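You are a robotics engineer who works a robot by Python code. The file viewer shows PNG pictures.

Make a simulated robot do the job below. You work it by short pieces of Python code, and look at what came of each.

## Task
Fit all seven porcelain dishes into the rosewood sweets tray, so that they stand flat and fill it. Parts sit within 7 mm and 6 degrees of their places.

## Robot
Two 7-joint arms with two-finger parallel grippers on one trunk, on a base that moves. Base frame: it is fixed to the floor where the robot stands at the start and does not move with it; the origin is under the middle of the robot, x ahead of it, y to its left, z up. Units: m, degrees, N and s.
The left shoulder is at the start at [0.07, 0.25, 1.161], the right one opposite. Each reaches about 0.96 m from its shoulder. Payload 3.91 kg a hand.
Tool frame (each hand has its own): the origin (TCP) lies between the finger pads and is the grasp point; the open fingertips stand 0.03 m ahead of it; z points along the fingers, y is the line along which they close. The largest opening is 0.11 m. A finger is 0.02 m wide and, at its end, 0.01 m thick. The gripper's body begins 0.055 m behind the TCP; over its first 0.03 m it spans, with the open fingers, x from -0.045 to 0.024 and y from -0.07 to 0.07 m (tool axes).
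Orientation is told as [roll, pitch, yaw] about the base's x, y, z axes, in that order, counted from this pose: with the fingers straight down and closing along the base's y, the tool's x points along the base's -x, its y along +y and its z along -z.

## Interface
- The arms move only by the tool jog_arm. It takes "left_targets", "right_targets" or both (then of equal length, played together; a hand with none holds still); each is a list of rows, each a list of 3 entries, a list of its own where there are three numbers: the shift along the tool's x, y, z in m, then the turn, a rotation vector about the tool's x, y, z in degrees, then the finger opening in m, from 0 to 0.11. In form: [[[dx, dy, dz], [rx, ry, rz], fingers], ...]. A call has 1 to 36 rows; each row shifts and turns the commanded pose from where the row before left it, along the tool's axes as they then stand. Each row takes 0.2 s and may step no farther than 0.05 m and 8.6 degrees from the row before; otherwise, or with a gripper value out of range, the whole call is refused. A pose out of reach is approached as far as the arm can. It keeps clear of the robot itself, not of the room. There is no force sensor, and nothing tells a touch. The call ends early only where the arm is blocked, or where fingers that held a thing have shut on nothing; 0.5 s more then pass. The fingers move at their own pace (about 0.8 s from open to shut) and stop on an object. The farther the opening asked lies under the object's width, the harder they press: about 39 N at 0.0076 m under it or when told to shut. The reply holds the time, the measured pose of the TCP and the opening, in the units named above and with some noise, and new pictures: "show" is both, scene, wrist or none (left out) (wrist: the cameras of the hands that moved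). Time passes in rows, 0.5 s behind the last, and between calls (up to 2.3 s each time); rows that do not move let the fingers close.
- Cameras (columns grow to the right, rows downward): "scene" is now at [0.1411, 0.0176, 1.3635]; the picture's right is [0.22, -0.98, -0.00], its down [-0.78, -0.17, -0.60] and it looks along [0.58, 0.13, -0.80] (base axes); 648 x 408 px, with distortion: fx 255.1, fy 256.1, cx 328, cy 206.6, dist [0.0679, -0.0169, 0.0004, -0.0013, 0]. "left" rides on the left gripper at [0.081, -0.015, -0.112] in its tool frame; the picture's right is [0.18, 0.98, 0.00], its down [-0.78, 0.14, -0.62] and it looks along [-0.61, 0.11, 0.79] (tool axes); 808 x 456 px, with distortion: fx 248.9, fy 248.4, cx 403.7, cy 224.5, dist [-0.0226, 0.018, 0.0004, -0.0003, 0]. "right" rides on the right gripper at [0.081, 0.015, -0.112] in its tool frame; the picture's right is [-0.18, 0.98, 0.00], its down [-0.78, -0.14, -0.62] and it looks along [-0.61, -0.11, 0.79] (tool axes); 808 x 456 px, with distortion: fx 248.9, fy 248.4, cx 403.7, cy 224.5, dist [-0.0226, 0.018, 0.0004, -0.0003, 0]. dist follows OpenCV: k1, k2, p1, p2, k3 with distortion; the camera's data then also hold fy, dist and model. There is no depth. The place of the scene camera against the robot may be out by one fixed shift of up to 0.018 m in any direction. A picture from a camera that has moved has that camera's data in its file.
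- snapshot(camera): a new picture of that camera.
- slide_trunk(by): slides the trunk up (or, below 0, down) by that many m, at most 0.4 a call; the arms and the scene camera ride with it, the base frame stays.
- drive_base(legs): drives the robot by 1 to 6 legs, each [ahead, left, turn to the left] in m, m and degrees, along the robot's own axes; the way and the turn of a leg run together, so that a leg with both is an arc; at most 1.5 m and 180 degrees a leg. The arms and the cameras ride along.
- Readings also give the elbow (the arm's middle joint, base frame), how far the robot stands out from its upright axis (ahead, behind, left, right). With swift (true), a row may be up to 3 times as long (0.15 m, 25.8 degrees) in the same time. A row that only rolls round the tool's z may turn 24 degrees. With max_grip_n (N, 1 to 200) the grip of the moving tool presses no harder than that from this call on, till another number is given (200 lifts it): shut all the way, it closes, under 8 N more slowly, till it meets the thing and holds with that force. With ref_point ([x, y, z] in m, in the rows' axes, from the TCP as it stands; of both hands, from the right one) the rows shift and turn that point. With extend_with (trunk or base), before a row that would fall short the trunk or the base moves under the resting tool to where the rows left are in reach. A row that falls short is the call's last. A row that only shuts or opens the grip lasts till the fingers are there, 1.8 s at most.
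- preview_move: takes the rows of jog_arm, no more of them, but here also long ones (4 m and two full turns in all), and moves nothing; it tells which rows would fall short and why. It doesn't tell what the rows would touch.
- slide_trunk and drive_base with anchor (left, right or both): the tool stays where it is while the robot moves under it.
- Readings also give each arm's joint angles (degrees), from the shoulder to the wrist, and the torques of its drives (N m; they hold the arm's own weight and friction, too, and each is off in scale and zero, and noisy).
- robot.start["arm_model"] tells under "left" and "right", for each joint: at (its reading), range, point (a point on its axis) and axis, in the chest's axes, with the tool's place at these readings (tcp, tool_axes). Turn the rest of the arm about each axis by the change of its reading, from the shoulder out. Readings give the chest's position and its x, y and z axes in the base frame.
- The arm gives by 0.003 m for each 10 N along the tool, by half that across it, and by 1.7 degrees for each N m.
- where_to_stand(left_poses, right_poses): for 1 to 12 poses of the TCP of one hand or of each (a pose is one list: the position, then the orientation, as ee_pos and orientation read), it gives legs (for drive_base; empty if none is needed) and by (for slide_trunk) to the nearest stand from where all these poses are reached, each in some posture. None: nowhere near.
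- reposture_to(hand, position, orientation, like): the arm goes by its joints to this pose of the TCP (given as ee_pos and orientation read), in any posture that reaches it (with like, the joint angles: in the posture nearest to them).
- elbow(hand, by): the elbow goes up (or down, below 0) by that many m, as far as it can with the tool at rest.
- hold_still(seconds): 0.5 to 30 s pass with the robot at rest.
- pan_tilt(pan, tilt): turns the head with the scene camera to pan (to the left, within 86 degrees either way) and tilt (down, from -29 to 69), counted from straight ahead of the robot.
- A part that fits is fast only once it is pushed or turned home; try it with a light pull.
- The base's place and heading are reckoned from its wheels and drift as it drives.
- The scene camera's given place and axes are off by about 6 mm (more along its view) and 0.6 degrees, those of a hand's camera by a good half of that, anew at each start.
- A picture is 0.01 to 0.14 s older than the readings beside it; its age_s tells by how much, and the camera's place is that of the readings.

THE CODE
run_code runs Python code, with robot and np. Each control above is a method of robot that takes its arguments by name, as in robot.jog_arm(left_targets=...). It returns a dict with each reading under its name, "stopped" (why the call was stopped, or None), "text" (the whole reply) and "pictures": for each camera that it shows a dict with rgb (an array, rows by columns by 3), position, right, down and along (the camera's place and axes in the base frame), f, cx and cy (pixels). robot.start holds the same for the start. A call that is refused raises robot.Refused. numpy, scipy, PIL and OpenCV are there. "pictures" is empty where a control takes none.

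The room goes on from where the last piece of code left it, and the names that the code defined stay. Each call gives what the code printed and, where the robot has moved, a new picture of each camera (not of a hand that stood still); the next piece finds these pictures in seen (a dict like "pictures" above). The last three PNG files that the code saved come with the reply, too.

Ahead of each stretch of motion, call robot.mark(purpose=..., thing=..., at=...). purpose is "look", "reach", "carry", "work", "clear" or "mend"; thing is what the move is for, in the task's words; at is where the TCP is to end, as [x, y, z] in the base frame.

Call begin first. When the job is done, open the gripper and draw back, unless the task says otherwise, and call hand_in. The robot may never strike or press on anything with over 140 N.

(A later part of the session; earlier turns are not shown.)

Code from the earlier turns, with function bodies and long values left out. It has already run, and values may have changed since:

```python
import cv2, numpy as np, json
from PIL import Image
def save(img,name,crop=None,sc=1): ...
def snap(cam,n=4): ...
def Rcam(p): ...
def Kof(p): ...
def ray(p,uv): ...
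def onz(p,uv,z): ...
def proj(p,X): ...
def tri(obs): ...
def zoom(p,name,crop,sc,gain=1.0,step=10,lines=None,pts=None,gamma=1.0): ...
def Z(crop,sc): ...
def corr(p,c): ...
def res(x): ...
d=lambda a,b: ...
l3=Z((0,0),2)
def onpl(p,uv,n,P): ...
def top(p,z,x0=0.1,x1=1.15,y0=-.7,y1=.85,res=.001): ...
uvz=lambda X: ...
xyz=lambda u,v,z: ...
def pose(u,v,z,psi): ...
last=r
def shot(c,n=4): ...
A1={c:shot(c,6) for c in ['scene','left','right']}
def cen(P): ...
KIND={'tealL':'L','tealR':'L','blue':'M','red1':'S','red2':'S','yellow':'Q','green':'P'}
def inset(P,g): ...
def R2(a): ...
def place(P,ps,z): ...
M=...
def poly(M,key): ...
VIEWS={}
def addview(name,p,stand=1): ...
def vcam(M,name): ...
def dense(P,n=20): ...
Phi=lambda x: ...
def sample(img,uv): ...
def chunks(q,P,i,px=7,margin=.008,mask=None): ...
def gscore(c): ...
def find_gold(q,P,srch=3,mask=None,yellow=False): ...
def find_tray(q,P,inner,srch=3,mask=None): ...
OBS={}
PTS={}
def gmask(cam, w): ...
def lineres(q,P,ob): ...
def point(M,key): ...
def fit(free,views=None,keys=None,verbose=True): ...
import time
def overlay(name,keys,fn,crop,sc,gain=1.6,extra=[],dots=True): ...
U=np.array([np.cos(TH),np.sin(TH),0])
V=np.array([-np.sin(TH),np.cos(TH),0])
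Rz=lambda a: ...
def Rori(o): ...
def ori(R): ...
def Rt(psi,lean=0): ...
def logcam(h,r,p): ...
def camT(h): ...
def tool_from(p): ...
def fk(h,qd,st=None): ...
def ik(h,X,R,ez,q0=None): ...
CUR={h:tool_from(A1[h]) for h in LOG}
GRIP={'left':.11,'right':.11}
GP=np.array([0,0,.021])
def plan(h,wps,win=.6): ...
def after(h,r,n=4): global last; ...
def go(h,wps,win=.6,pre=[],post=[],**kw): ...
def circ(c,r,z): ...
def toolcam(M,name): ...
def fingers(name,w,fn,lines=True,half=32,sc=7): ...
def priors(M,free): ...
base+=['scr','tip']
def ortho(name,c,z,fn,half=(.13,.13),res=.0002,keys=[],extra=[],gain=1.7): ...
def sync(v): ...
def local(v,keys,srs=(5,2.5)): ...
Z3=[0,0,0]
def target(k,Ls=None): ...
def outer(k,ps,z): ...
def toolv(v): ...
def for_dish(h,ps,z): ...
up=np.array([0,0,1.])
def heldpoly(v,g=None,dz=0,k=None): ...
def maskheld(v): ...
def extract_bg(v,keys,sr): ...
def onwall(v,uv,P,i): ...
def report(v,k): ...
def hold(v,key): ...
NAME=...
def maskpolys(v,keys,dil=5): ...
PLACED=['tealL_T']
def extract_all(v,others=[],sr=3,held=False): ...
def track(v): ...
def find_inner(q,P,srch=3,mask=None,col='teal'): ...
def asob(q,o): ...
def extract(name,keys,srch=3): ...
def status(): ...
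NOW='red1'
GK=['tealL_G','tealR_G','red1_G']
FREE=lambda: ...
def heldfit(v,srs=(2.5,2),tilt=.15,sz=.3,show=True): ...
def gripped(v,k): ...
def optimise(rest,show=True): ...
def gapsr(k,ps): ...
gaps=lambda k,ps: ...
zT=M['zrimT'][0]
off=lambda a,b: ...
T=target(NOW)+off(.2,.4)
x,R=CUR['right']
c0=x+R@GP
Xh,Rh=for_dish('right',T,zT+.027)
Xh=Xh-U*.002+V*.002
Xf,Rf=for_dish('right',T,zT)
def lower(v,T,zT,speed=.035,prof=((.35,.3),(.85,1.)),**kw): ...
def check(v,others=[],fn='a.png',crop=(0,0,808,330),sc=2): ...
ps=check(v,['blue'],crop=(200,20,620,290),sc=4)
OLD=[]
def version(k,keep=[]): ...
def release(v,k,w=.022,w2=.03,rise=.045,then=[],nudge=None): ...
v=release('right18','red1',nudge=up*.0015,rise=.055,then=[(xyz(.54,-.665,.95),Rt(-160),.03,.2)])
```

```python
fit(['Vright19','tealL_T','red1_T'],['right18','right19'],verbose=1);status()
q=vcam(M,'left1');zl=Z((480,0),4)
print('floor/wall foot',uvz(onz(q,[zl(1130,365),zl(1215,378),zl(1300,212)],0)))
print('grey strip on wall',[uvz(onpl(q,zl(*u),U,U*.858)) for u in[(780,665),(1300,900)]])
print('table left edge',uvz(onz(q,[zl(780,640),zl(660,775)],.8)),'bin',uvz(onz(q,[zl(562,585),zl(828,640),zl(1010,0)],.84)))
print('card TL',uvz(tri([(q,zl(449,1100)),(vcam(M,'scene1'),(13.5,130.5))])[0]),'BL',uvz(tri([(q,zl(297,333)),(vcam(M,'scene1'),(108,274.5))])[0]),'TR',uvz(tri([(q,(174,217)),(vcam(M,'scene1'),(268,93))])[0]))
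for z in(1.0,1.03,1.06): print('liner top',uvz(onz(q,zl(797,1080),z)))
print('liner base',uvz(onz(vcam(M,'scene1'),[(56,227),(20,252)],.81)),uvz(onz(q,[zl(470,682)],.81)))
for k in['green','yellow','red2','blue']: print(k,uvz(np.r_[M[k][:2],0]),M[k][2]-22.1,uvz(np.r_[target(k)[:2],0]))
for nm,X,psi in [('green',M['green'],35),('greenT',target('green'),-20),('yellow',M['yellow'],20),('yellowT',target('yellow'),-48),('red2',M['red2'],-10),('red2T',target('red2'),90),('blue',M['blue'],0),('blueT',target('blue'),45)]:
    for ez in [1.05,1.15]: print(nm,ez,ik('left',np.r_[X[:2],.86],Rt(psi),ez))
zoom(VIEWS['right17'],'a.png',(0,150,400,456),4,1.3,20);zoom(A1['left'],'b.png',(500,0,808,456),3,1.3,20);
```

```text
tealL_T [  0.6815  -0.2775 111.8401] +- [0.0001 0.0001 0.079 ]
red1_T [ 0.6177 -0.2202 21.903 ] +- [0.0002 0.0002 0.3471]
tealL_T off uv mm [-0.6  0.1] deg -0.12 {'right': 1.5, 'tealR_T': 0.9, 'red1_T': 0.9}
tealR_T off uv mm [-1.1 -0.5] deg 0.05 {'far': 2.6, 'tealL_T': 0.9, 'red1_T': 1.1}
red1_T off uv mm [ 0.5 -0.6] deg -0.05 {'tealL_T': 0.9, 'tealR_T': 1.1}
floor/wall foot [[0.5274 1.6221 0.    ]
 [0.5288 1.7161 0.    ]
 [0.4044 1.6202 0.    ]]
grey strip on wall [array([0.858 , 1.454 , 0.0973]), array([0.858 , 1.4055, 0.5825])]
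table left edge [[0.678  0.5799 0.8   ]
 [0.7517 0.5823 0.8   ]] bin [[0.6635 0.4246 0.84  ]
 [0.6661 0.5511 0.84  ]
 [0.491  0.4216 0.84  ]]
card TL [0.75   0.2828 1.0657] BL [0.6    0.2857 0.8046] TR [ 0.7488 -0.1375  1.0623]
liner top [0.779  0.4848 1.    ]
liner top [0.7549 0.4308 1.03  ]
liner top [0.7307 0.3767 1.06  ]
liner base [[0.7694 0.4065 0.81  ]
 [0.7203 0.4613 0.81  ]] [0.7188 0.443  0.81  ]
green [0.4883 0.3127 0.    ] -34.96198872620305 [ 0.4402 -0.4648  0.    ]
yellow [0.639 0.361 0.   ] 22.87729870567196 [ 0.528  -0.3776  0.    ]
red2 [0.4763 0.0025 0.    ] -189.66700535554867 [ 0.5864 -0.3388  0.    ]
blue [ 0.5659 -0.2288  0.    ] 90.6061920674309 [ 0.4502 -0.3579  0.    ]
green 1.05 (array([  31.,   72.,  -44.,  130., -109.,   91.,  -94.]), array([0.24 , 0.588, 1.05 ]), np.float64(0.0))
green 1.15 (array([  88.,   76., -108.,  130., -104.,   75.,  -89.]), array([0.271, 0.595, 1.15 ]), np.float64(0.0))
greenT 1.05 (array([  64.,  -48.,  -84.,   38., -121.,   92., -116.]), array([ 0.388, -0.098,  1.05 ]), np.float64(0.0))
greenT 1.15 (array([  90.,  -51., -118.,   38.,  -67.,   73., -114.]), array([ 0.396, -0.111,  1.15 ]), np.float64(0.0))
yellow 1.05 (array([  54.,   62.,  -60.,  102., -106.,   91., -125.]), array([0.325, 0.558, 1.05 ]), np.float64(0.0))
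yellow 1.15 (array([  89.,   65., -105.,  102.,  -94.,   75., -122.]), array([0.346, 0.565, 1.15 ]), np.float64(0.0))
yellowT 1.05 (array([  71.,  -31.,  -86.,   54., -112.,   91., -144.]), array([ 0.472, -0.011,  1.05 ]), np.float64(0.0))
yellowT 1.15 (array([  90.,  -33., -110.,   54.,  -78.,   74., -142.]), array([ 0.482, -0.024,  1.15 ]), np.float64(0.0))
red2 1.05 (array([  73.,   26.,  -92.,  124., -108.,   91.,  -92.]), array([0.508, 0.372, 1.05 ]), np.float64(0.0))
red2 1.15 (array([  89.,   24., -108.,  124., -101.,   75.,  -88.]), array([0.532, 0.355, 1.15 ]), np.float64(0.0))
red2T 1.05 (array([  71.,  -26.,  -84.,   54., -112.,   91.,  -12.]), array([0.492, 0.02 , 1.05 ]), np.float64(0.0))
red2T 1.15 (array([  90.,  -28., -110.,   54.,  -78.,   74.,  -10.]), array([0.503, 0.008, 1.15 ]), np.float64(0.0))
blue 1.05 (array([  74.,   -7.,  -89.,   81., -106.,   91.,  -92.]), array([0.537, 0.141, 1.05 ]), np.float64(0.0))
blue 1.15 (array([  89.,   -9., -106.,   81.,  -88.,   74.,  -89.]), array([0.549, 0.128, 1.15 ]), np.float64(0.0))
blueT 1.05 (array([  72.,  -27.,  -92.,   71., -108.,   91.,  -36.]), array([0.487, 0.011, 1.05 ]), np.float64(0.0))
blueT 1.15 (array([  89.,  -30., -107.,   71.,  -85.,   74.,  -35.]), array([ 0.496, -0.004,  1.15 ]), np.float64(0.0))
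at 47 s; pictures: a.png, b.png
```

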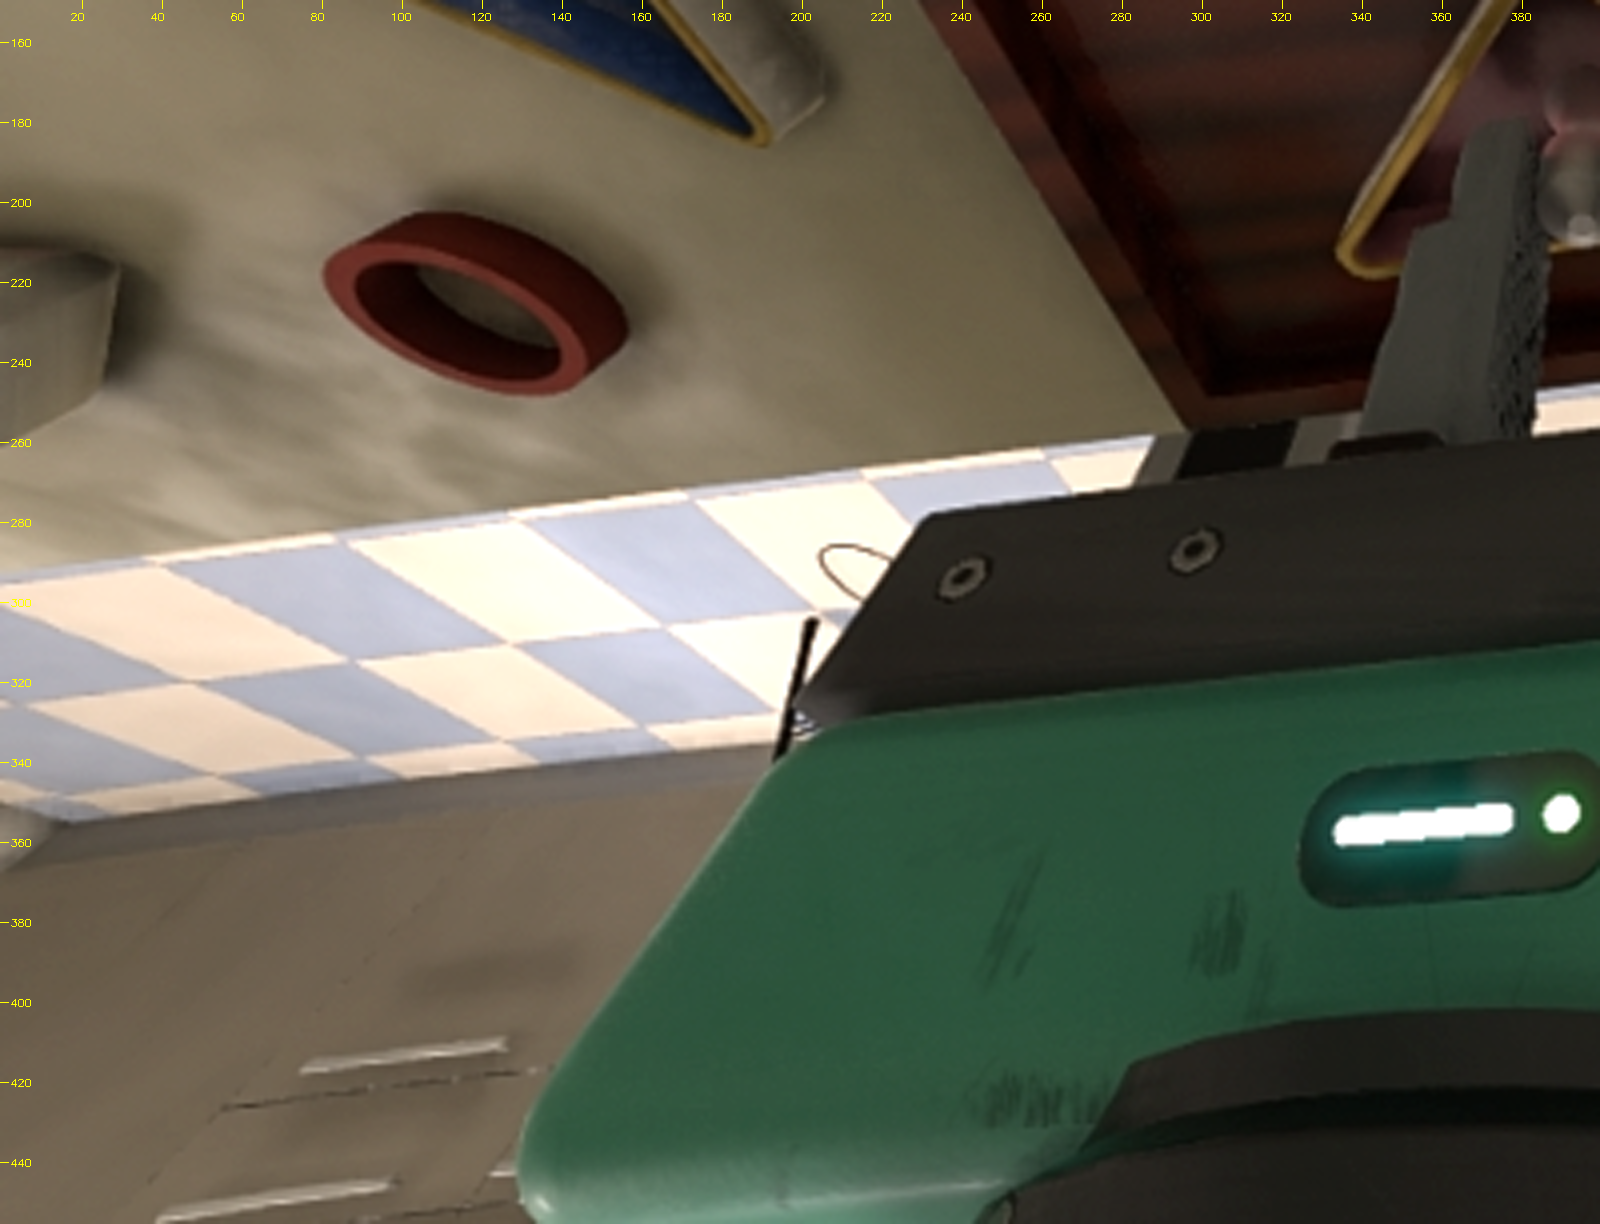

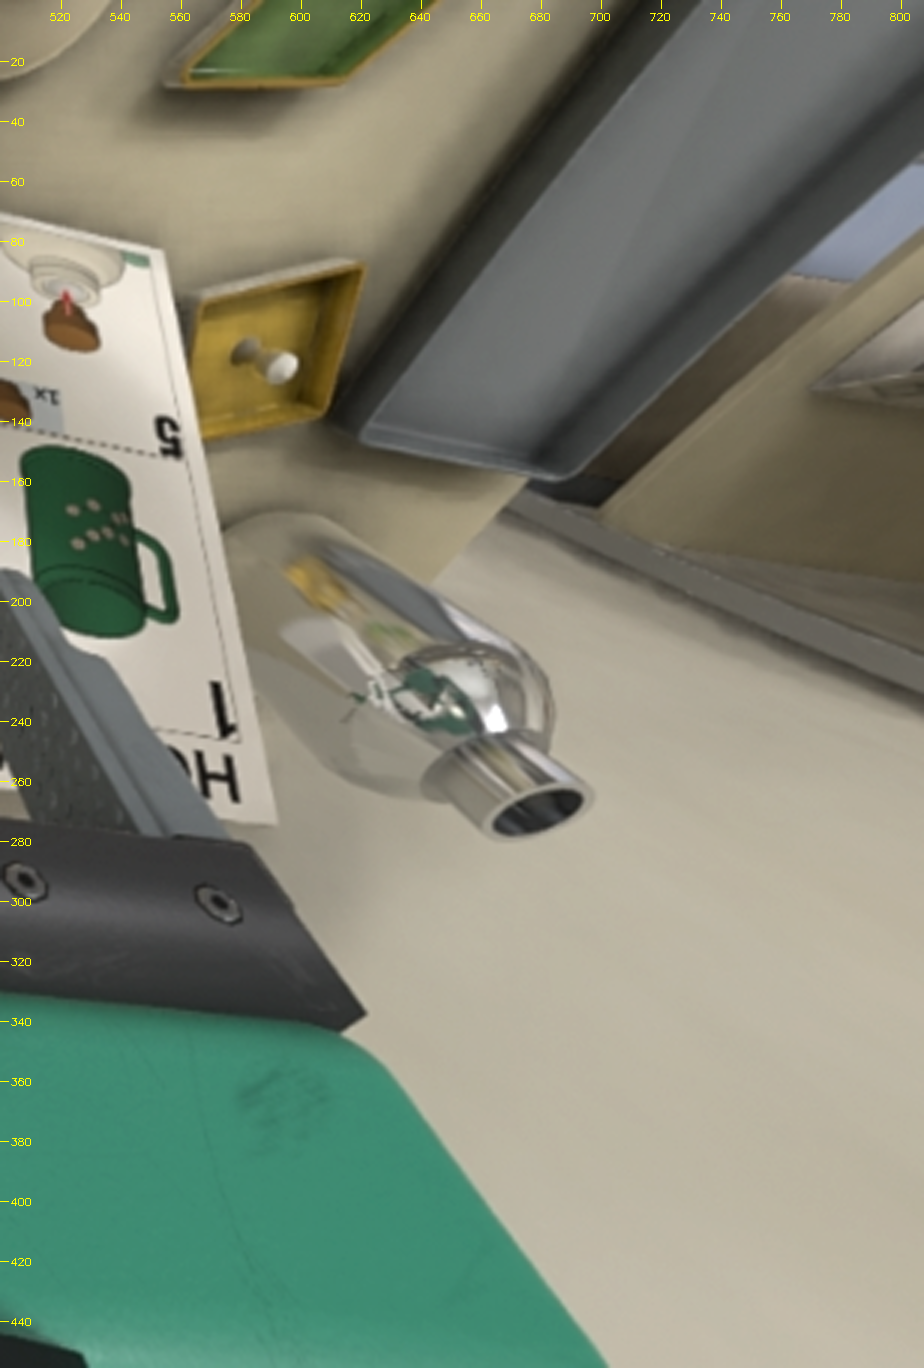

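```python
def elbow_of(h,b,w,ez=1.11):
    sg=1 if h=='left' else -1;Rb=R2(b[2]);s_=np.r_[b[:2]+Rb@[.068,.25*sg],1.16]
    r1=np.sqrt(.4005**2-(ez-s_[2])**2);r2_=np.sqrt(.3705**2-(ez-w[2])**2);D=w[:2]-s_[:2];d_=np.linalg.norm(D);c=(r1*r1+d_*d_-r2_*r2_)/(2*r1*d_)
    if abs(c)>1: return None
    e=s_[:2]+R2(sg*np.degrees(np.arccos(c)))@D/d_*r1;j2=np.degrees(np.arcsin(sg*(Rb.T@(e-s_[:2]))[1]/.4005))
    d3=np.linalg.norm(w-s_);j4=180-np.degrees(np.arccos((.4005**2+.3705**2-d3**2)/(2*.4005*.3705)));return e,j2,j4
for b in [(.09,-.037,0),(.09,-.04,-25),(.09,-.04,-30),(.05,-.05,-28),(.05,-.06,-30),(.04,-.07,-28),(.03,-.08,-25),(.05,-.08,-30),(.03,-.07,-33)]:
    b=np.array(b);o=[]
    for w in [(.44,-.465,1.07),(.528,-.378,1.07),(.586,-.339,1.07)]: o.append(round(elbow_of('left',b,np.array(w))[1]))
    print(b,'j2',o,'j4 pass',round(elbow_of('left',b,np.array([.5,b[1]+.19,1.12]))[2]),'red2',round(elbow_of('left',b,np.array([.476,0,1.11]))[2]),'green',elbow_of('left',b,np.array([.488,.313,1.1])),'R elbow',elbow_of('right',b,np.array([.54,-.667,1.16]),1.16)[0])
Lp=[[*map(float,X[:2]),.87,0,0,psi+22.1] for X,psi in [(M['green'],35),(target('green'),-20),(M['yellow'],20),(target('yellow'),-48),(M['red2'],-10),(target('red2'),90),(M['blue'],0),(target('blue'),45)]]
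print(robot.where_to_stand(left_poses=Lp)['text'],last['robot x, y, heading'],last['stands out'])
```

```text
[ 0.09  -0.037  0.   ] j2 [-51, -34, -29] j4 pass 126 red2 120 green (array([0.2526, 0.5989]), np.float64(74.50297911619788), np.float64(126.17516051854193)) R elbow [ 0.1701 -0.6873]
[  0.09  -0.04 -25.  ] j2 [-18, -2, 6] j4 pass 143 red2 139 green (array([0.2048, 0.5517]), np.float64(56.721664745469056), np.float64(136.92114088938902)) R elbow [ 0.1696 -0.6763]
[  0.09  -0.04 -30.  ] j2 [-11, 5, 12] j4 pass 146 red2 142 green (array([0.1883, 0.5305]), np.float64(47.066567170740385), np.float64(137.60213200563715)) R elbow [ 0.1695 -0.6636]
[  0.05  -0.05 -28.  ] j2 [-11, 5, 12] j4 pass 138 red2 136 green (array([0.1912, 0.5345]), np.float64(56.09219654526691), np.float64(131.28773918772157)) R elbow [ 0.1695 -0.662 ]
[  0.05  -0.06 -30.  ] j2 [-7, 9, 16] j4 pass 139 red2 138 green (array([0.1782, 0.516 ]), np.float64(51.37339724965096), np.float64(130.62035767268463)) R elbow [ 0.1695 -0.6654]
[  0.04  -0.07 -28.  ] j2 [-7, 8, 15] j4 pass 137 red2 136 green (array([0.177 , 0.5141]), np.float64(55.50047265803053), np.float64(128.10587485205116)) R elbow [ 0.1696 -0.6768]
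[  0.03  -0.08 -25.  ] j2 [-9, 6, 12] j4 pass 134 red2 133 green (array([0.1774, 0.5147]), np.float64(61.29283217335718), np.float64(125.29419614162042)) R elbow [ 0.1703 -0.6909]
[  0.05  -0.08 -30.  ] j2 [-4, 12, 19] j4 pass 139 red2 140 green (array([0.1648, 0.4938]), np.float64(49.45218137424208), np.float64(128.61033509158915)) R elbow [ 0.1699 -0.6852]
[  0.03  -0.07 -33.  ] j2 [0, 15, 22] j4 pass 138 red2 138 green (array([0.1659, 0.4959]), np.float64(48.20549851855401), np.float64(127.26402209687677)) R elbow [ 0.1698 -0.6521]
legs: [[0.0, -0.15, 0.0]]
by: 0.0 [0.0985, -0.0002, 21.8] [0.62, 0.29, 0.493, 0.71]
at 47 s; pictures: scene
```

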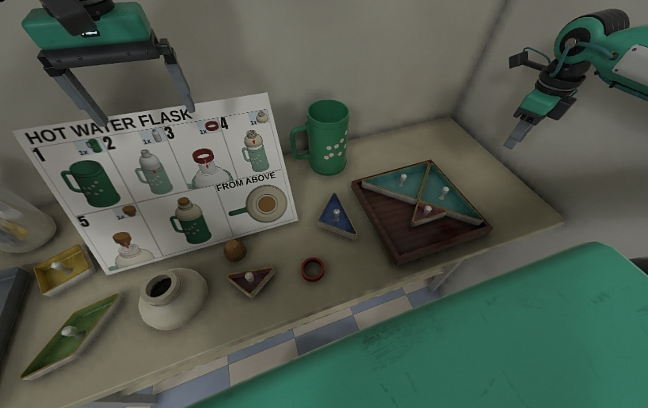

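```python
robot.mark(purpose='reach',thing=NAME['red2'],at=[*map(float,M['red2'][:2]),.854])
r=robot.drive_base(legs=[[-.037,-.022,-27.7]],anchor='right');print(r['text'])
last=r
for h in['right','left']:
    CUR[h]=(np.array(r[h+'_ee_pos']),Rori(r[h+'_orientation']));v=after(h,r);sync(v)
overlay('right20',['tin','tout']+PLACED,'a.png',(0,0,450,330),3,dots=False)
overlay('left21',['tin','tout','blue','red2']+PLACED,'b.png',(0,0,808,330),2,dots=False);
```

```text
clock: 51.8
left_ee_pos: [0.6387, 0.0067, 1.1361]
left_orientation: [0.1, 0.1, -6.3]
left_grip_width: 0.1098
left_joint angles: [92.9, 26.9, -68.4, 96.4, -84.7, 112.4, -108.9]
left_joint torques: [23.9, -1.54, 8.85, 0.58, 0.1, -0.1, 0.4]
left_elbow: [0.5413, 0.3357, 1.1851]
right_ee_pos: [0.745, -0.421, 0.9722]
right_orientation: [0.1, 0.0, -138.5]
right_grip_width: 0.0294
right_joint angles: [76.1, 37.2, -63.6, 71.2, -107.0, 102.7, -18.3]
right_joint torques: [37.85, 2.37, 5.97, 2.46, 0.11, 0.01, -0.04]
right_elbow: [0.4021, -0.5476, 1.0875]
trunk travel left (down, up): [-0.595, 0.345]
robot x, y, heading: [0.0628, -0.0295, -6.4]
stands out: [0.813, 0.29, 0.493, 0.562]
chest position: [0.0682, -0.0292, 1.1585]
chest axes: [[0.9941, -0.1085, -0.0045], [0.1085, 0.9941, 0.0006], [0.0044, -0.0011, 1.0]]
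head pan, tilt: [-19.9, 52.1]
right20 stopped: None | pad uvz [ 0.5333 -0.6716  0.9503] ori [   0.17   -0.14 -138.51] | err mm [ 1.8 -0.5 -0.9] [-0.14  0.06 -0.01] grip 0.0294
 joints [76.1, 37.2, -63.6, 71.2, -107.0, 102.7, -18.3] elbow [ 0.1665 -0.6586  1.0875] chest [0.0682, -0.0292, 1.1585] tq [37.85, 2.37, 5.97, 2.46, 0.11, 0.01, -0.04] t 51.8
left21 stopped: None | pad uvz [ 0.595  -0.233   1.1149] ori [ 0.21  0.03 -6.21] | err mm [ 0.2  1.2 -0.2] [ 0.1  -0.08  0.09] grip 0.1098
 joints [92.9, 26.9, -68.4, 96.4, -84.7, 112.4, -108.9] elbow [0.6278 0.1074 1.1851] chest [0.0682, -0.0292, 1.1585] tq [23.9, -1.54, 8.85, 0.58, 0.1, -0.1, 0.4] t 51.8
at 52 s; pictures: scene, right, left, a.png, b.png
```

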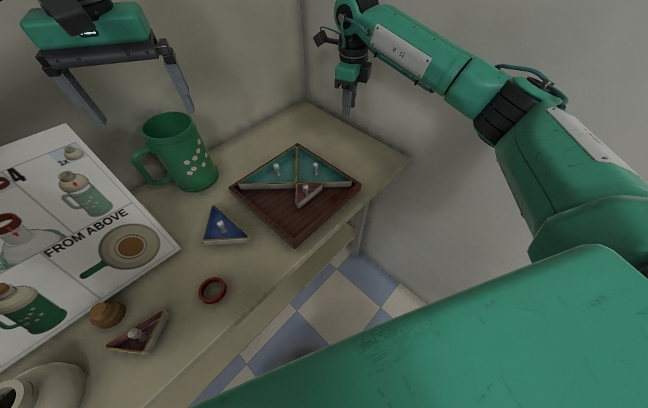

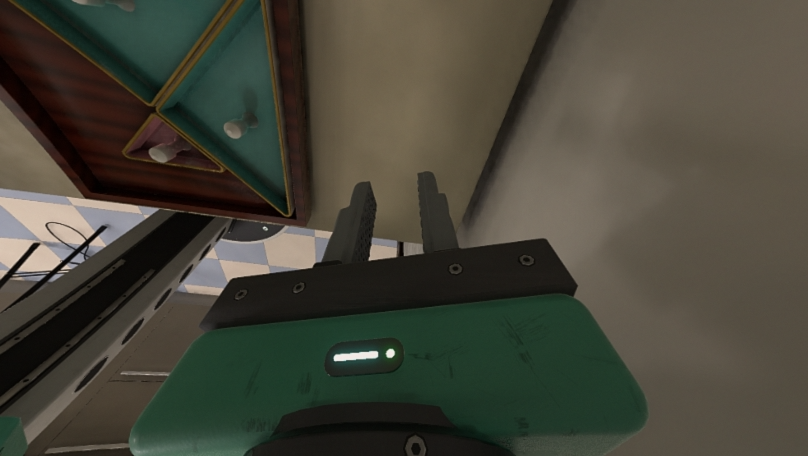

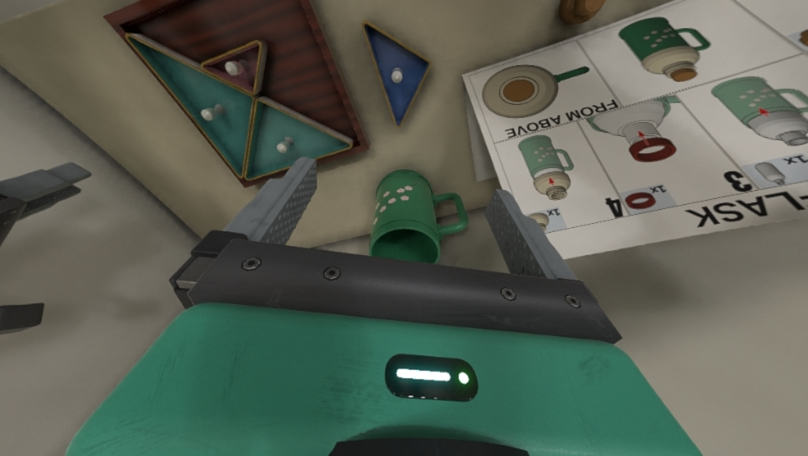

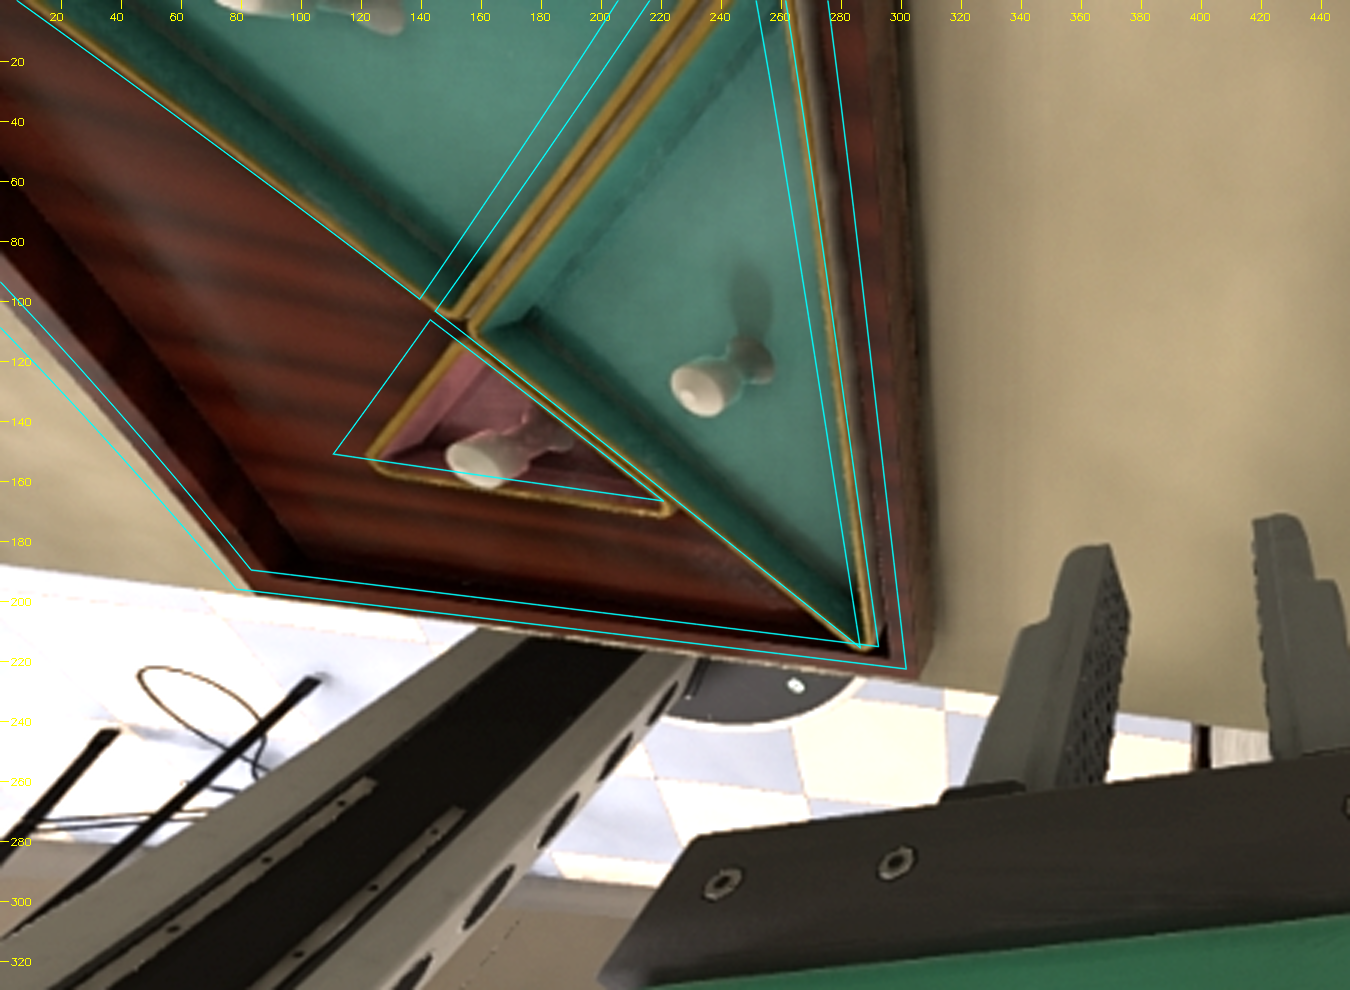

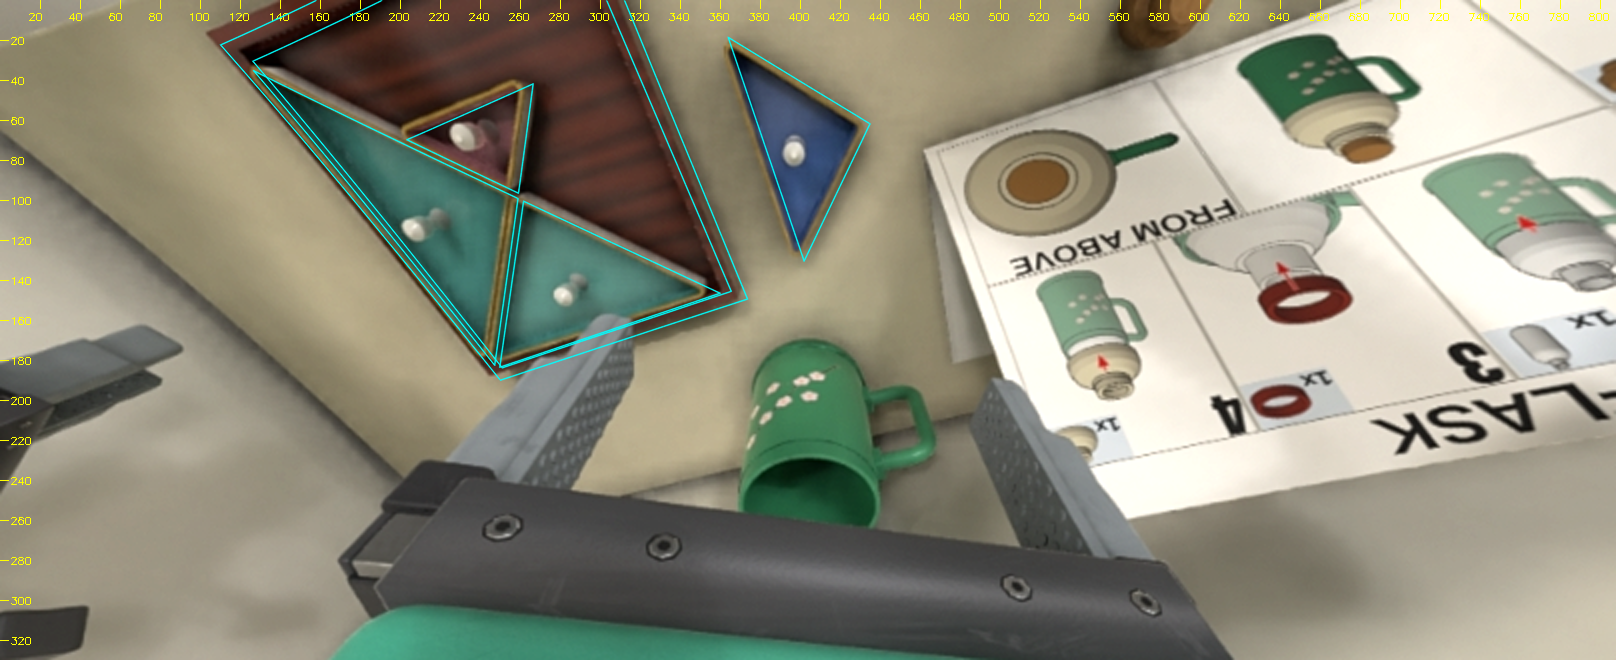

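```python
M['drift2']=np.zeros(3)
def shiftcam(q,d_):
    q=dict(q);R=Rz(d_[2]);q['position']=R@q['position']+np.r_[d_[:2],0]
    for k in ['right','down','along']: q[k]=R@q[k]
    return q
def vcam(M,name):
    p=VIEWS[name]; q=corr(p,M['V'+name]+(M['C'+p['cam']] if p['cam']!='scene' else 0))
    return shiftcam(q,M['drift']) if p['stand']==0 else shiftcam(q,M['drift2']) if p['stand']==2 else q
for vv in['right20','left21']: VIEWS[vv]['stand']=2
PTS['left21',('tout',0)]=l3(206,35);PTS['left21',('tout',2)]=l3(738,294);PTS['left21',('blue','knob')]=l3(793,153);PTS['right20',('tout',0)]=Z((0,0),3)(916,680);PTS['right20',('tout',3)]=Z((0,0),3)(258,596)
fit(['drift2'],['right20','left21'])
for k in list(PTS):
    if k[0] in('right20','left21'): PTS.pop(k)
for sr in(3,2):
    extract_all('right20',[],sr);extract_all('left21',['blue'],sr);fit(['drift2','Vright20','Vleft21'],['right20','left21'],verbose=0)
FREE=lambda:base+['drift2','L','g','zrim','zrimT','tealL_B']+GK+OLD+list(KIND)+PLACED+['V'+v for v in VIEWS]
t0=time.time();fit(FREE(),verbose=1);print(time.time()-t0);status()
def tool_from(p):
    if p.get('stand')==2: p=shiftcam(p,M['drift2'])
    t,Rc=camT(p['cam']);R=Rcam(p)@Rc.T;return np.array(p['position'])-R@t,R
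_av=addview
def addview(name,p,stand=2): _av(name,p,stand)
tobase=lambda X:(Rz(-M['drift2'][2])@(np.array(X)-np.r_[M['drift2'][:2],0])).tolist()
CUR['left']=toolv('left21');CUR['right']=toolv('right20')
overlay('left21',['tin','tout','blue','red2']+PLACED,'b.png',(90,0,450,200),4,dots=False);
```

```text
drift2 [0.0002 0.0014 0.4618] +- [0.0008 0.0016 0.1505]
drift [-0.0015 -0.0008  0.5062] +- [0.0009 0.0012 0.0828]
Cleft [-1.5  0.9  5.7] [ 0.03 -0.21  0.04] +- [0.2 0.4 0.6] [0.08 0.07 0.06]
Cright [ 5.   0.3 -3.2] [-0.09 -0.07  0.04] +- [0.2 0.4 0.5] [0.04 0.05 0.05]
tray [ 0.6531 -0.2051 21.9616] +- [0.0002 0.0003 0.07  ]
ztray [0.828] +- [0.0007]
tin [0.234] +- [0.0003]
tout [0.2552] +- [0.0003]
zknob [0.8378] +- [0.0008]
scr [ 0.0228  0.0253  0.0462 -0.0632] +- [0.0004 0.0002 0.0003 0.0007]
tip [0.0098 0.0008 0.0299] +- [0.0001 0.0002 0.0006]
drift2 [-0.0005 -0.0019  0.8672] +- [0.0008 0.0012 0.0802]
L [0.2342] +- [0.0006]
g [0.0028] +- [0.0001]
zrim [0.8224] +- [0.0007]
zrimT [0.8376] +- [0.0007]
tealL_B [   0.9041   -0.1668 -152.5304] +- [0.0004 0.0004 0.1745]
tealL_G [   0.9039   -0.1679 -152.3524] +- [0.0005 0.0004 0.1337]
tealR_G [  0.9178  -0.3494 -68.1885] +- [0.0005 0.0005 0.125 ]
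red1_G [ 0.7388 -0.4384 67.7219] +- [0.0006 0.0005 0.2494]
tealL_0_T [  0.6811  -0.2769 111.862 ] +- [0.0003 0.0003 0.0872]
tealL [   0.9122   -0.1652 -152.7004] +- [0.0004 0.0004 0.1343]
tealR [  0.9173  -0.35   -68.203 ] +- [0.0004 0.0004 0.0964]
blue [  0.6106   0.0011 112.6234] +- [0.0004 0.0004 0.0958]
red1 [ 0.7391 -0.4396 67.9629] +- [0.0004 0.0004 0.2667]
red2 [   0.4407    0.1815 -167.5902] +- [0.0006 0.0008 0.3677]
yellow [ 0.4568  0.5741 44.9393] +- [0.001  0.0014 0.9009]
green [  0.3355   0.473  -12.8041] +- [0.0009 0.001  0.4124]
tealL_T [  0.6816  -0.2771 111.7869] +- [0.0003 0.0003 0.0945]
tealR_T [   0.7242   -0.1769 -157.9952] +- [0.0002 0.0003 0.0865]
red1_T [ 0.6177 -0.2201 21.882 ] +- [0.0003 0.0003 0.2215]
18.86429214477539
tealL_T off uv mm [-0.5  0.3] deg -0.17 {'right': 1.6, 'tealR_T': 0.9, 'red1_T': 0.9}
tealR_T off uv mm [-1.2 -0.4] deg 0.04 {'far': 2.8, 'tealL_T': 0.9, 'red1_T': 1.2}
red1_T off uv mm [ 0.4 -0.7] deg -0.08 {'tealL_T': 0.9, 'tealR_T': 1.2}
at 52 s; pictures: b.png
```

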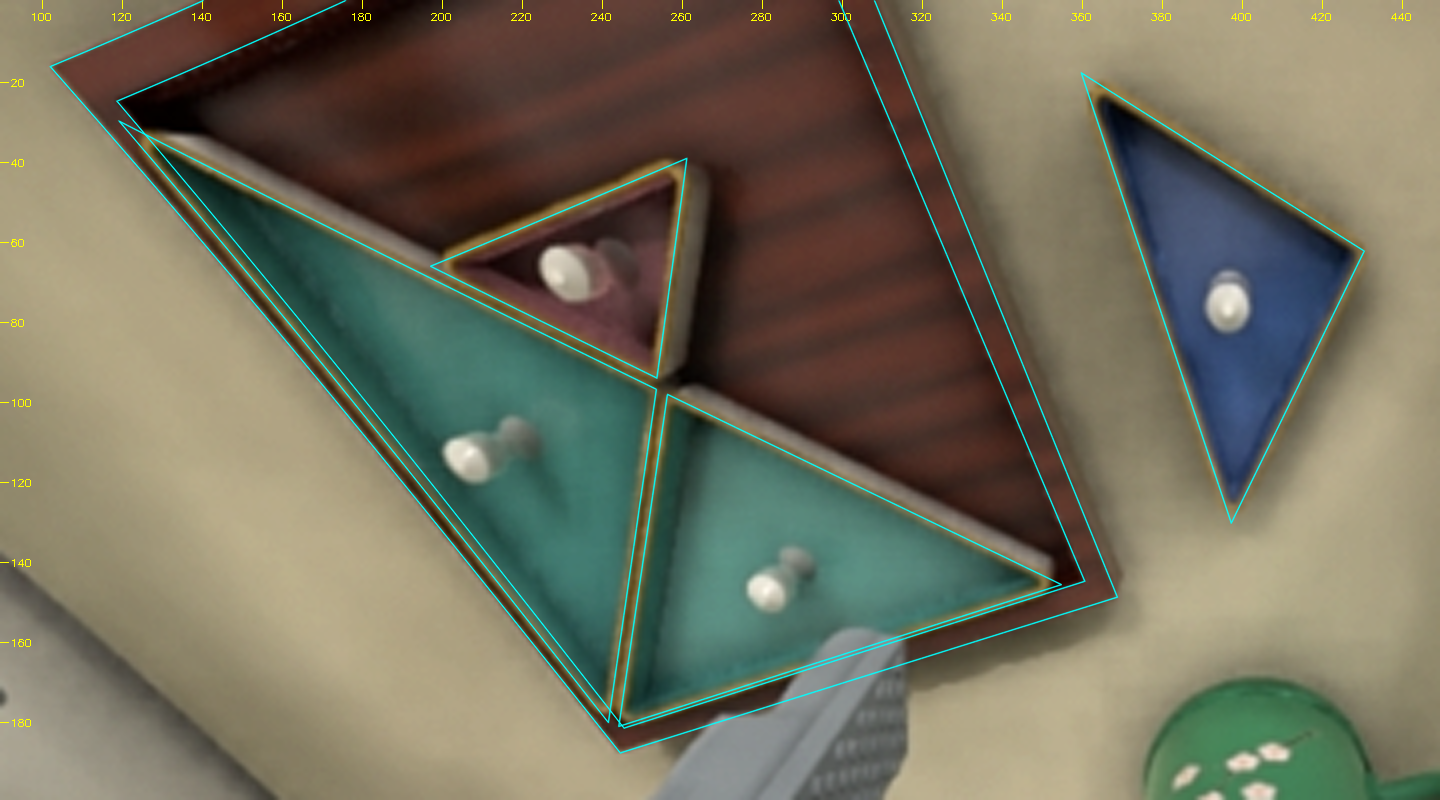

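```python
NOW='red2';zr=M['zrim'][0];zT=M['zrimT'][0];Rg=Rt(M['red2'][2]-22.1+180);K=np.r_[M['red2'][:2],zr+.0108]
robot.mark(purpose='reach',thing=NAME[NOW],at=tobase(K-Rg@GP))
v=go('left',[(K+up*.07,Rg,.03,.22),(K,Rg,.03,.07)],post=[[Z3,Z3,0.0]])
gripped(v,NOW)
overlay(v,['blue','tout'],'a.png',(0,0,808,330),2,extra=[heldpoly(v)]);
```

```text
left22 stopped: None | pad uvz [0.4754 0.003  0.8362] ori [-0.05 -0.05 12.36] | err mm [-1.4  0.2  3. ] [-0.04 -0.06 -0.05] grip 0.0135
 joints [72.8, 63.4, -94.9, 140.1, -110.8, 83.0, -84.0] elbow [0.5602 0.3568 1.0982] chest [0.0667, -0.0281, 1.1587] tq [13.87, 2.53, 6.58, 4.4, 0.08, 0.09, 0.4] t 56.3
red2_G [   0.4407    0.1817 -168.0014] 20 [ 6 12  2] rms 0.55
held [-0.0014 -0.0002  0.0348]
held change mm/deg [ 0.19  0.04 -0.08  0.02 -0.05  0.01] [ 5 11  1] rms 0.33 | dish [0.4405 0.1817 0.8225] yaw -168.01 tilt uv [-0.05  0.02]
at 56 s; pictures: scene, left, a.png
```

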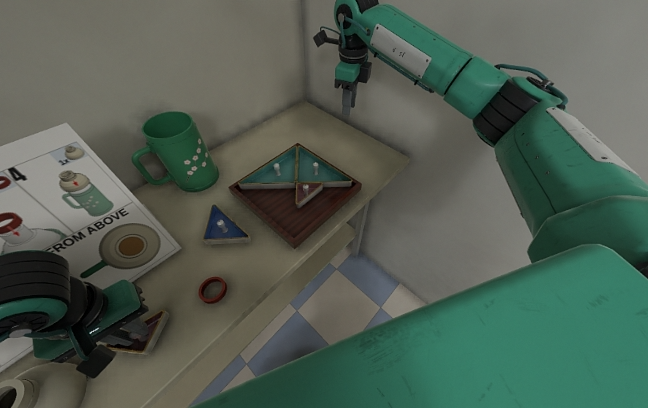

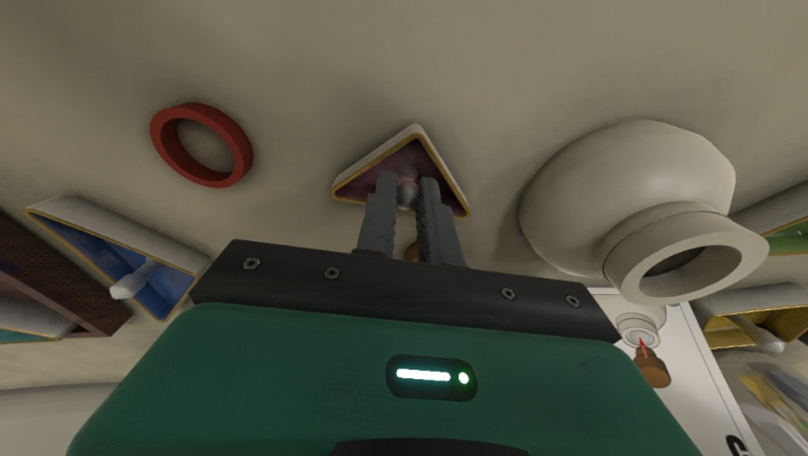

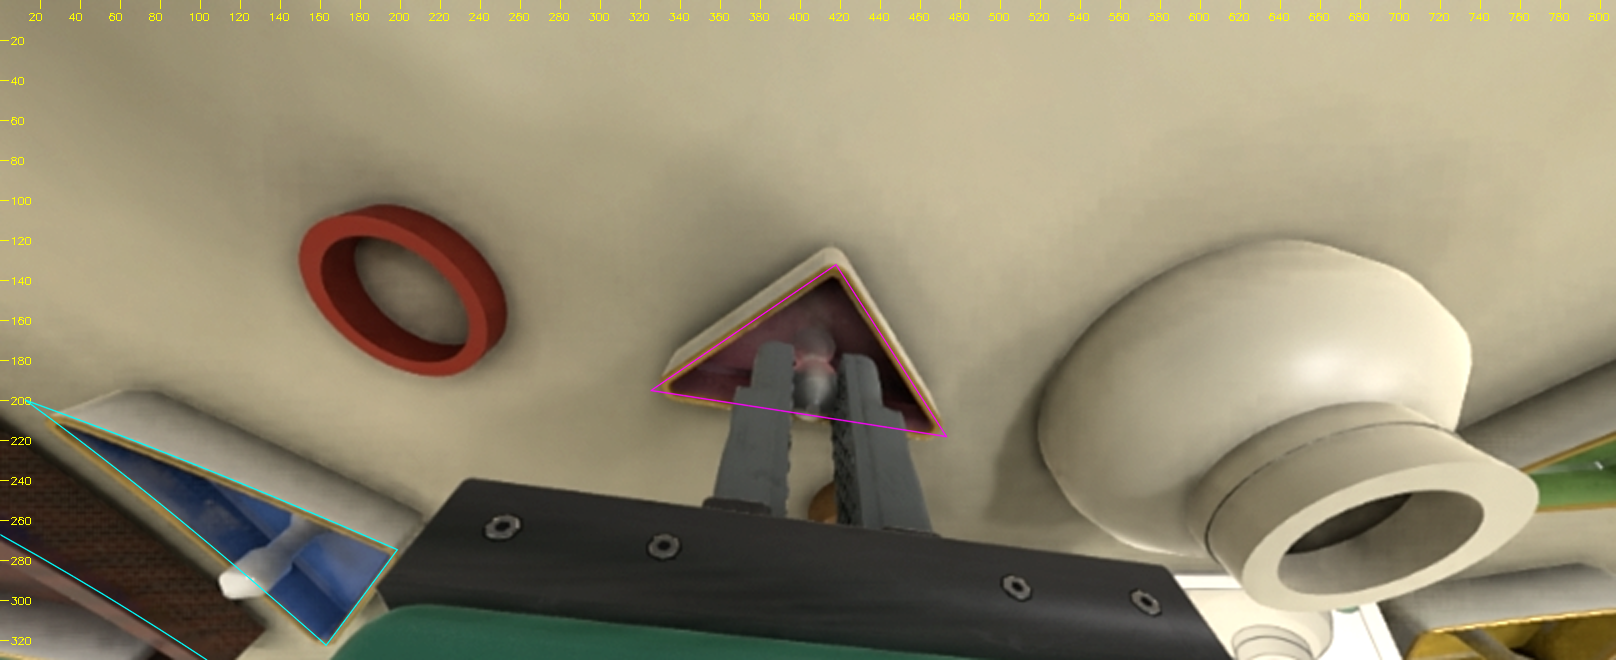

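```python
for sr in(4,2.5):
    extract('left22',['blue','red2_G'],sr);fit(['Vleft22','red2_G'],['left22'],verbose=2)
gripped('left22',NOW);print(track('left22'))
a=overlay('left22',[],None,(320,110,490,260),5,extra=[heldpoly('left22')]);b=zoom(VIEWS['right16'],None,(320,110,490,260),5,1.6,20)
Image.fromarray(np.hstack([a,b])).save('a.png')
fingers('left22',.0135,'b.png',sc=10);
```

```text
Vleft22 [-0.1 -1.1  0.7] [0.02 0.01 0.05] +- [0.7 0.4 0.6] [0.08 0.07 0.07]
red2_G [   0.44      0.1813 -168.0259] +- [0.0005 0.0006 0.2468]
left22 {'red2_G': (20, 0.13), 'blue': (18, 0.39)}
Vleft22 [-0.2 -1.3  0.5] [ 0.04 -0.    0.05] +- [0.7 0.4 0.6] [0.08 0.07 0.07]
red2_G [   0.4397    0.1811 -168.0415] +- [0.0005 0.0006 0.2448]
left22 {'red2_G': (20, 0.13), 'blue': (18, 0.54)}
red2_G [   0.4397    0.1811 -168.0426] 20 [ 6 12  2] rms 0.38
held [-0.001  -0.0003  0.0335]
held change mm/deg [ 0.2   0.03 -0.07  0.01 -0.05  0.04] [ 4 11  1] rms 0.21 | dish [0.4395 0.181  0.8225] yaw -168.08 tilt uv [-0.04  0.02]
[-2.  -0.3  1.7]
left22 -1 (np.int64(363), np.int64(160), np.int64(427), np.int64(224))
left22 1 (np.int64(385), np.int64(163), np.int64(449), np.int64(227))
at 56 s; pictures: a.png, b.png
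```

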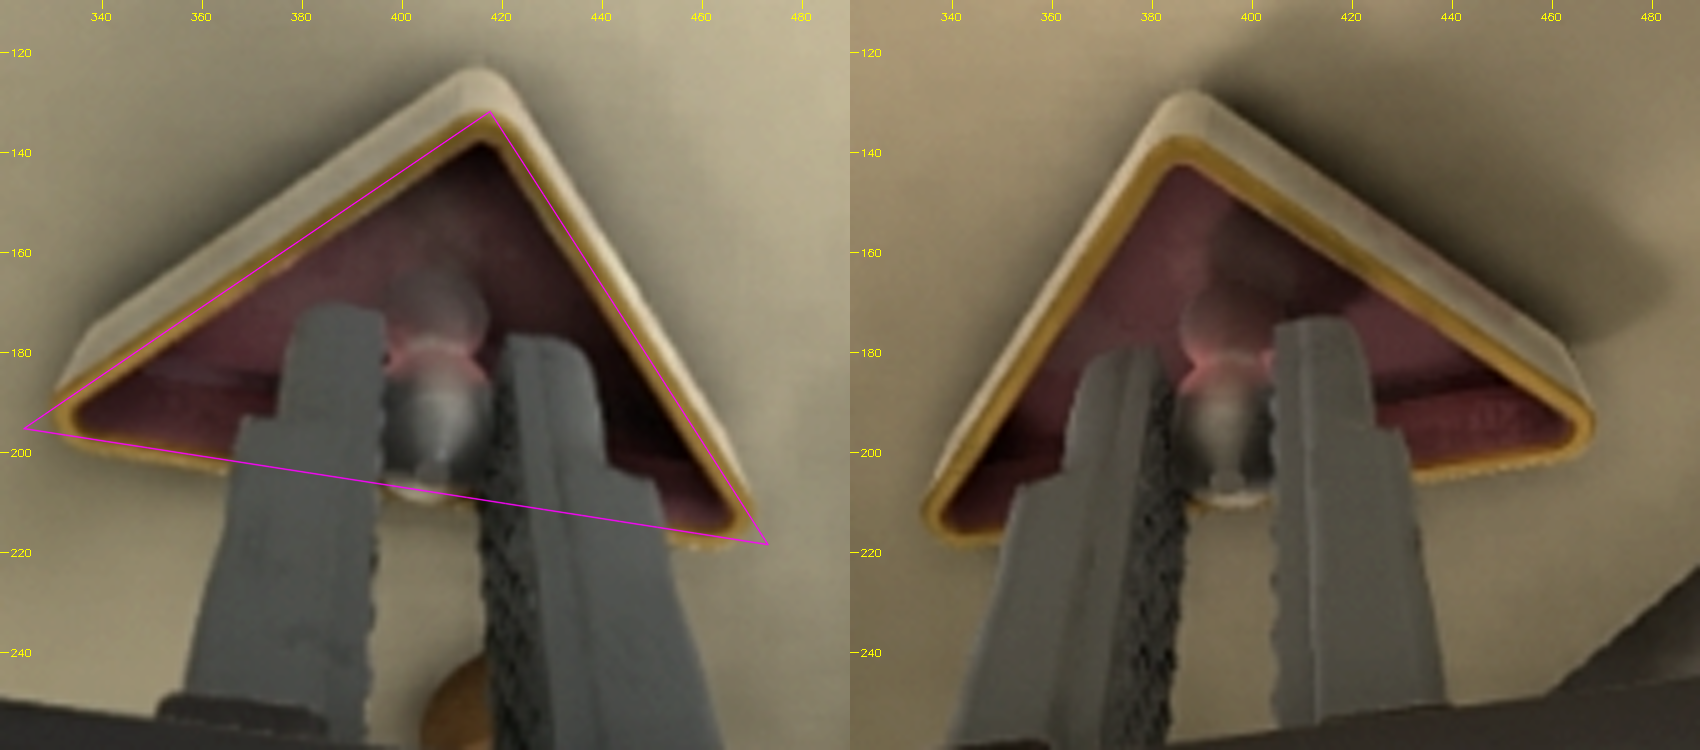

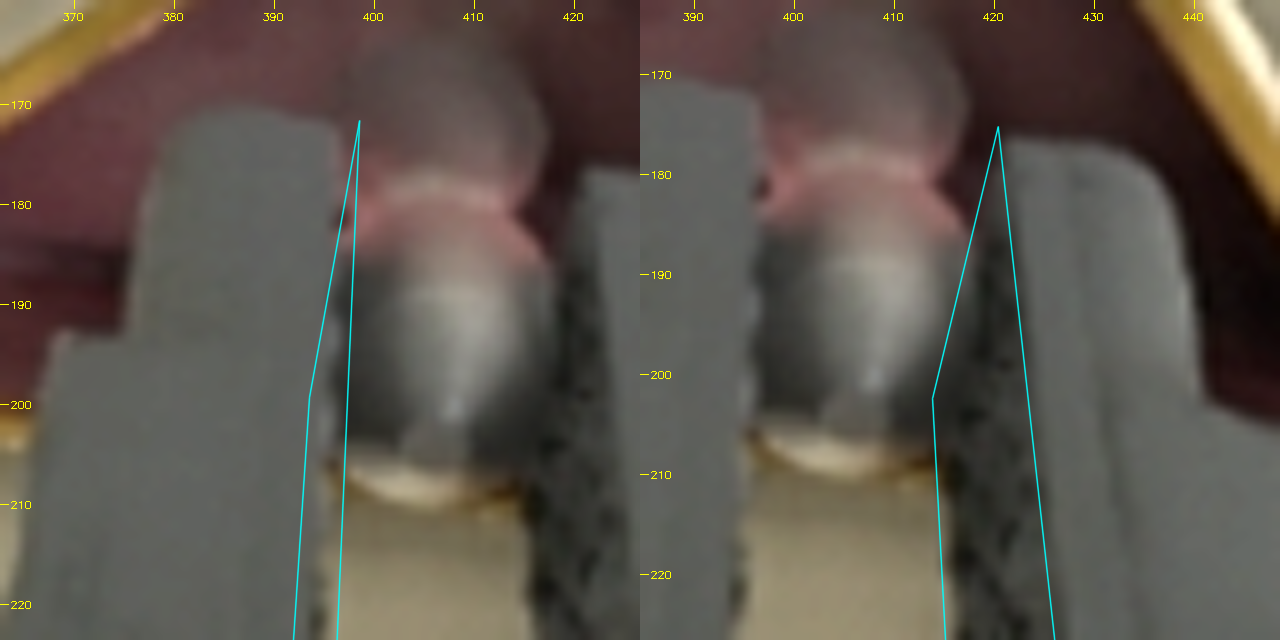

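```python
T=target(NOW)+off(1.0,.4);print(gaps(NOW,T));x,R=CUR['left'];c0=x+R@GP
Xh,Rh=for_dish('left',T,zT+.026);Xh=Xh-U*.003-V*.001
Xf,Rf=for_dish('left',T,zT)
robot.mark(purpose='carry',thing=NAME[NOW],at=tobase(Xf-Rf@GP))
v=go('left',[(c0+up*.012,R,0,.035),(c0+up*.058,R,0,.08),(Xh+up*.02,Rh,0,.16),(Xh,Rh,0,.06)])
ps=check(v,['blue'])
```

```text
{'left': 1.3, 'tealR_T': 1.2}
left23 stopped: None | pad uvz [ 0.5838 -0.3403  0.8782] ori [ -0.01  -0.14 112.23] | err mm [-0.3 -0.3  2.1] [ 0.16  0.08 -0.13] grip 0.0135
 joints [79.5, 14.4, -85.4, 84.5, -100.6, 90.9, 7.3] elbow [0.6032 0.0259 1.0883] chest [0.0676, -0.0307, 1.1594] tq [25.41, -1.83, 9.85, 2.31, -0.03, -0.11, 0.43] t 61.7
Vleft23 [ 1.  -0.4  0.1] [ 0.    0.21 -0.  ] +- [0.3 0.2 0.2] [0.06 0.06 0.06]
left23 {'tin': (17, 0.08), 'tout': (17, 0.24), 'tealR_T': (18, 0.08), 'red1_T': (9, 0.49)}
held change mm/deg [ 0.05 -0.24 -0.07  0.01 -0.04  0.16] [ 4 11  1] rms 0.22 | dish [ 0.6679 -0.0956  0.8653] yaw -68.16 tilt uv [ 0.17 -0.14]
off target uv mm [-3.6 -1.   0. ] deg -0.12 z-zrimT 0.0278
{'left': 2.7, 'tealR_T': 3.3} [-1.4 -1.3  1.8]
at 62 s; pictures: scene, left, a.png
```

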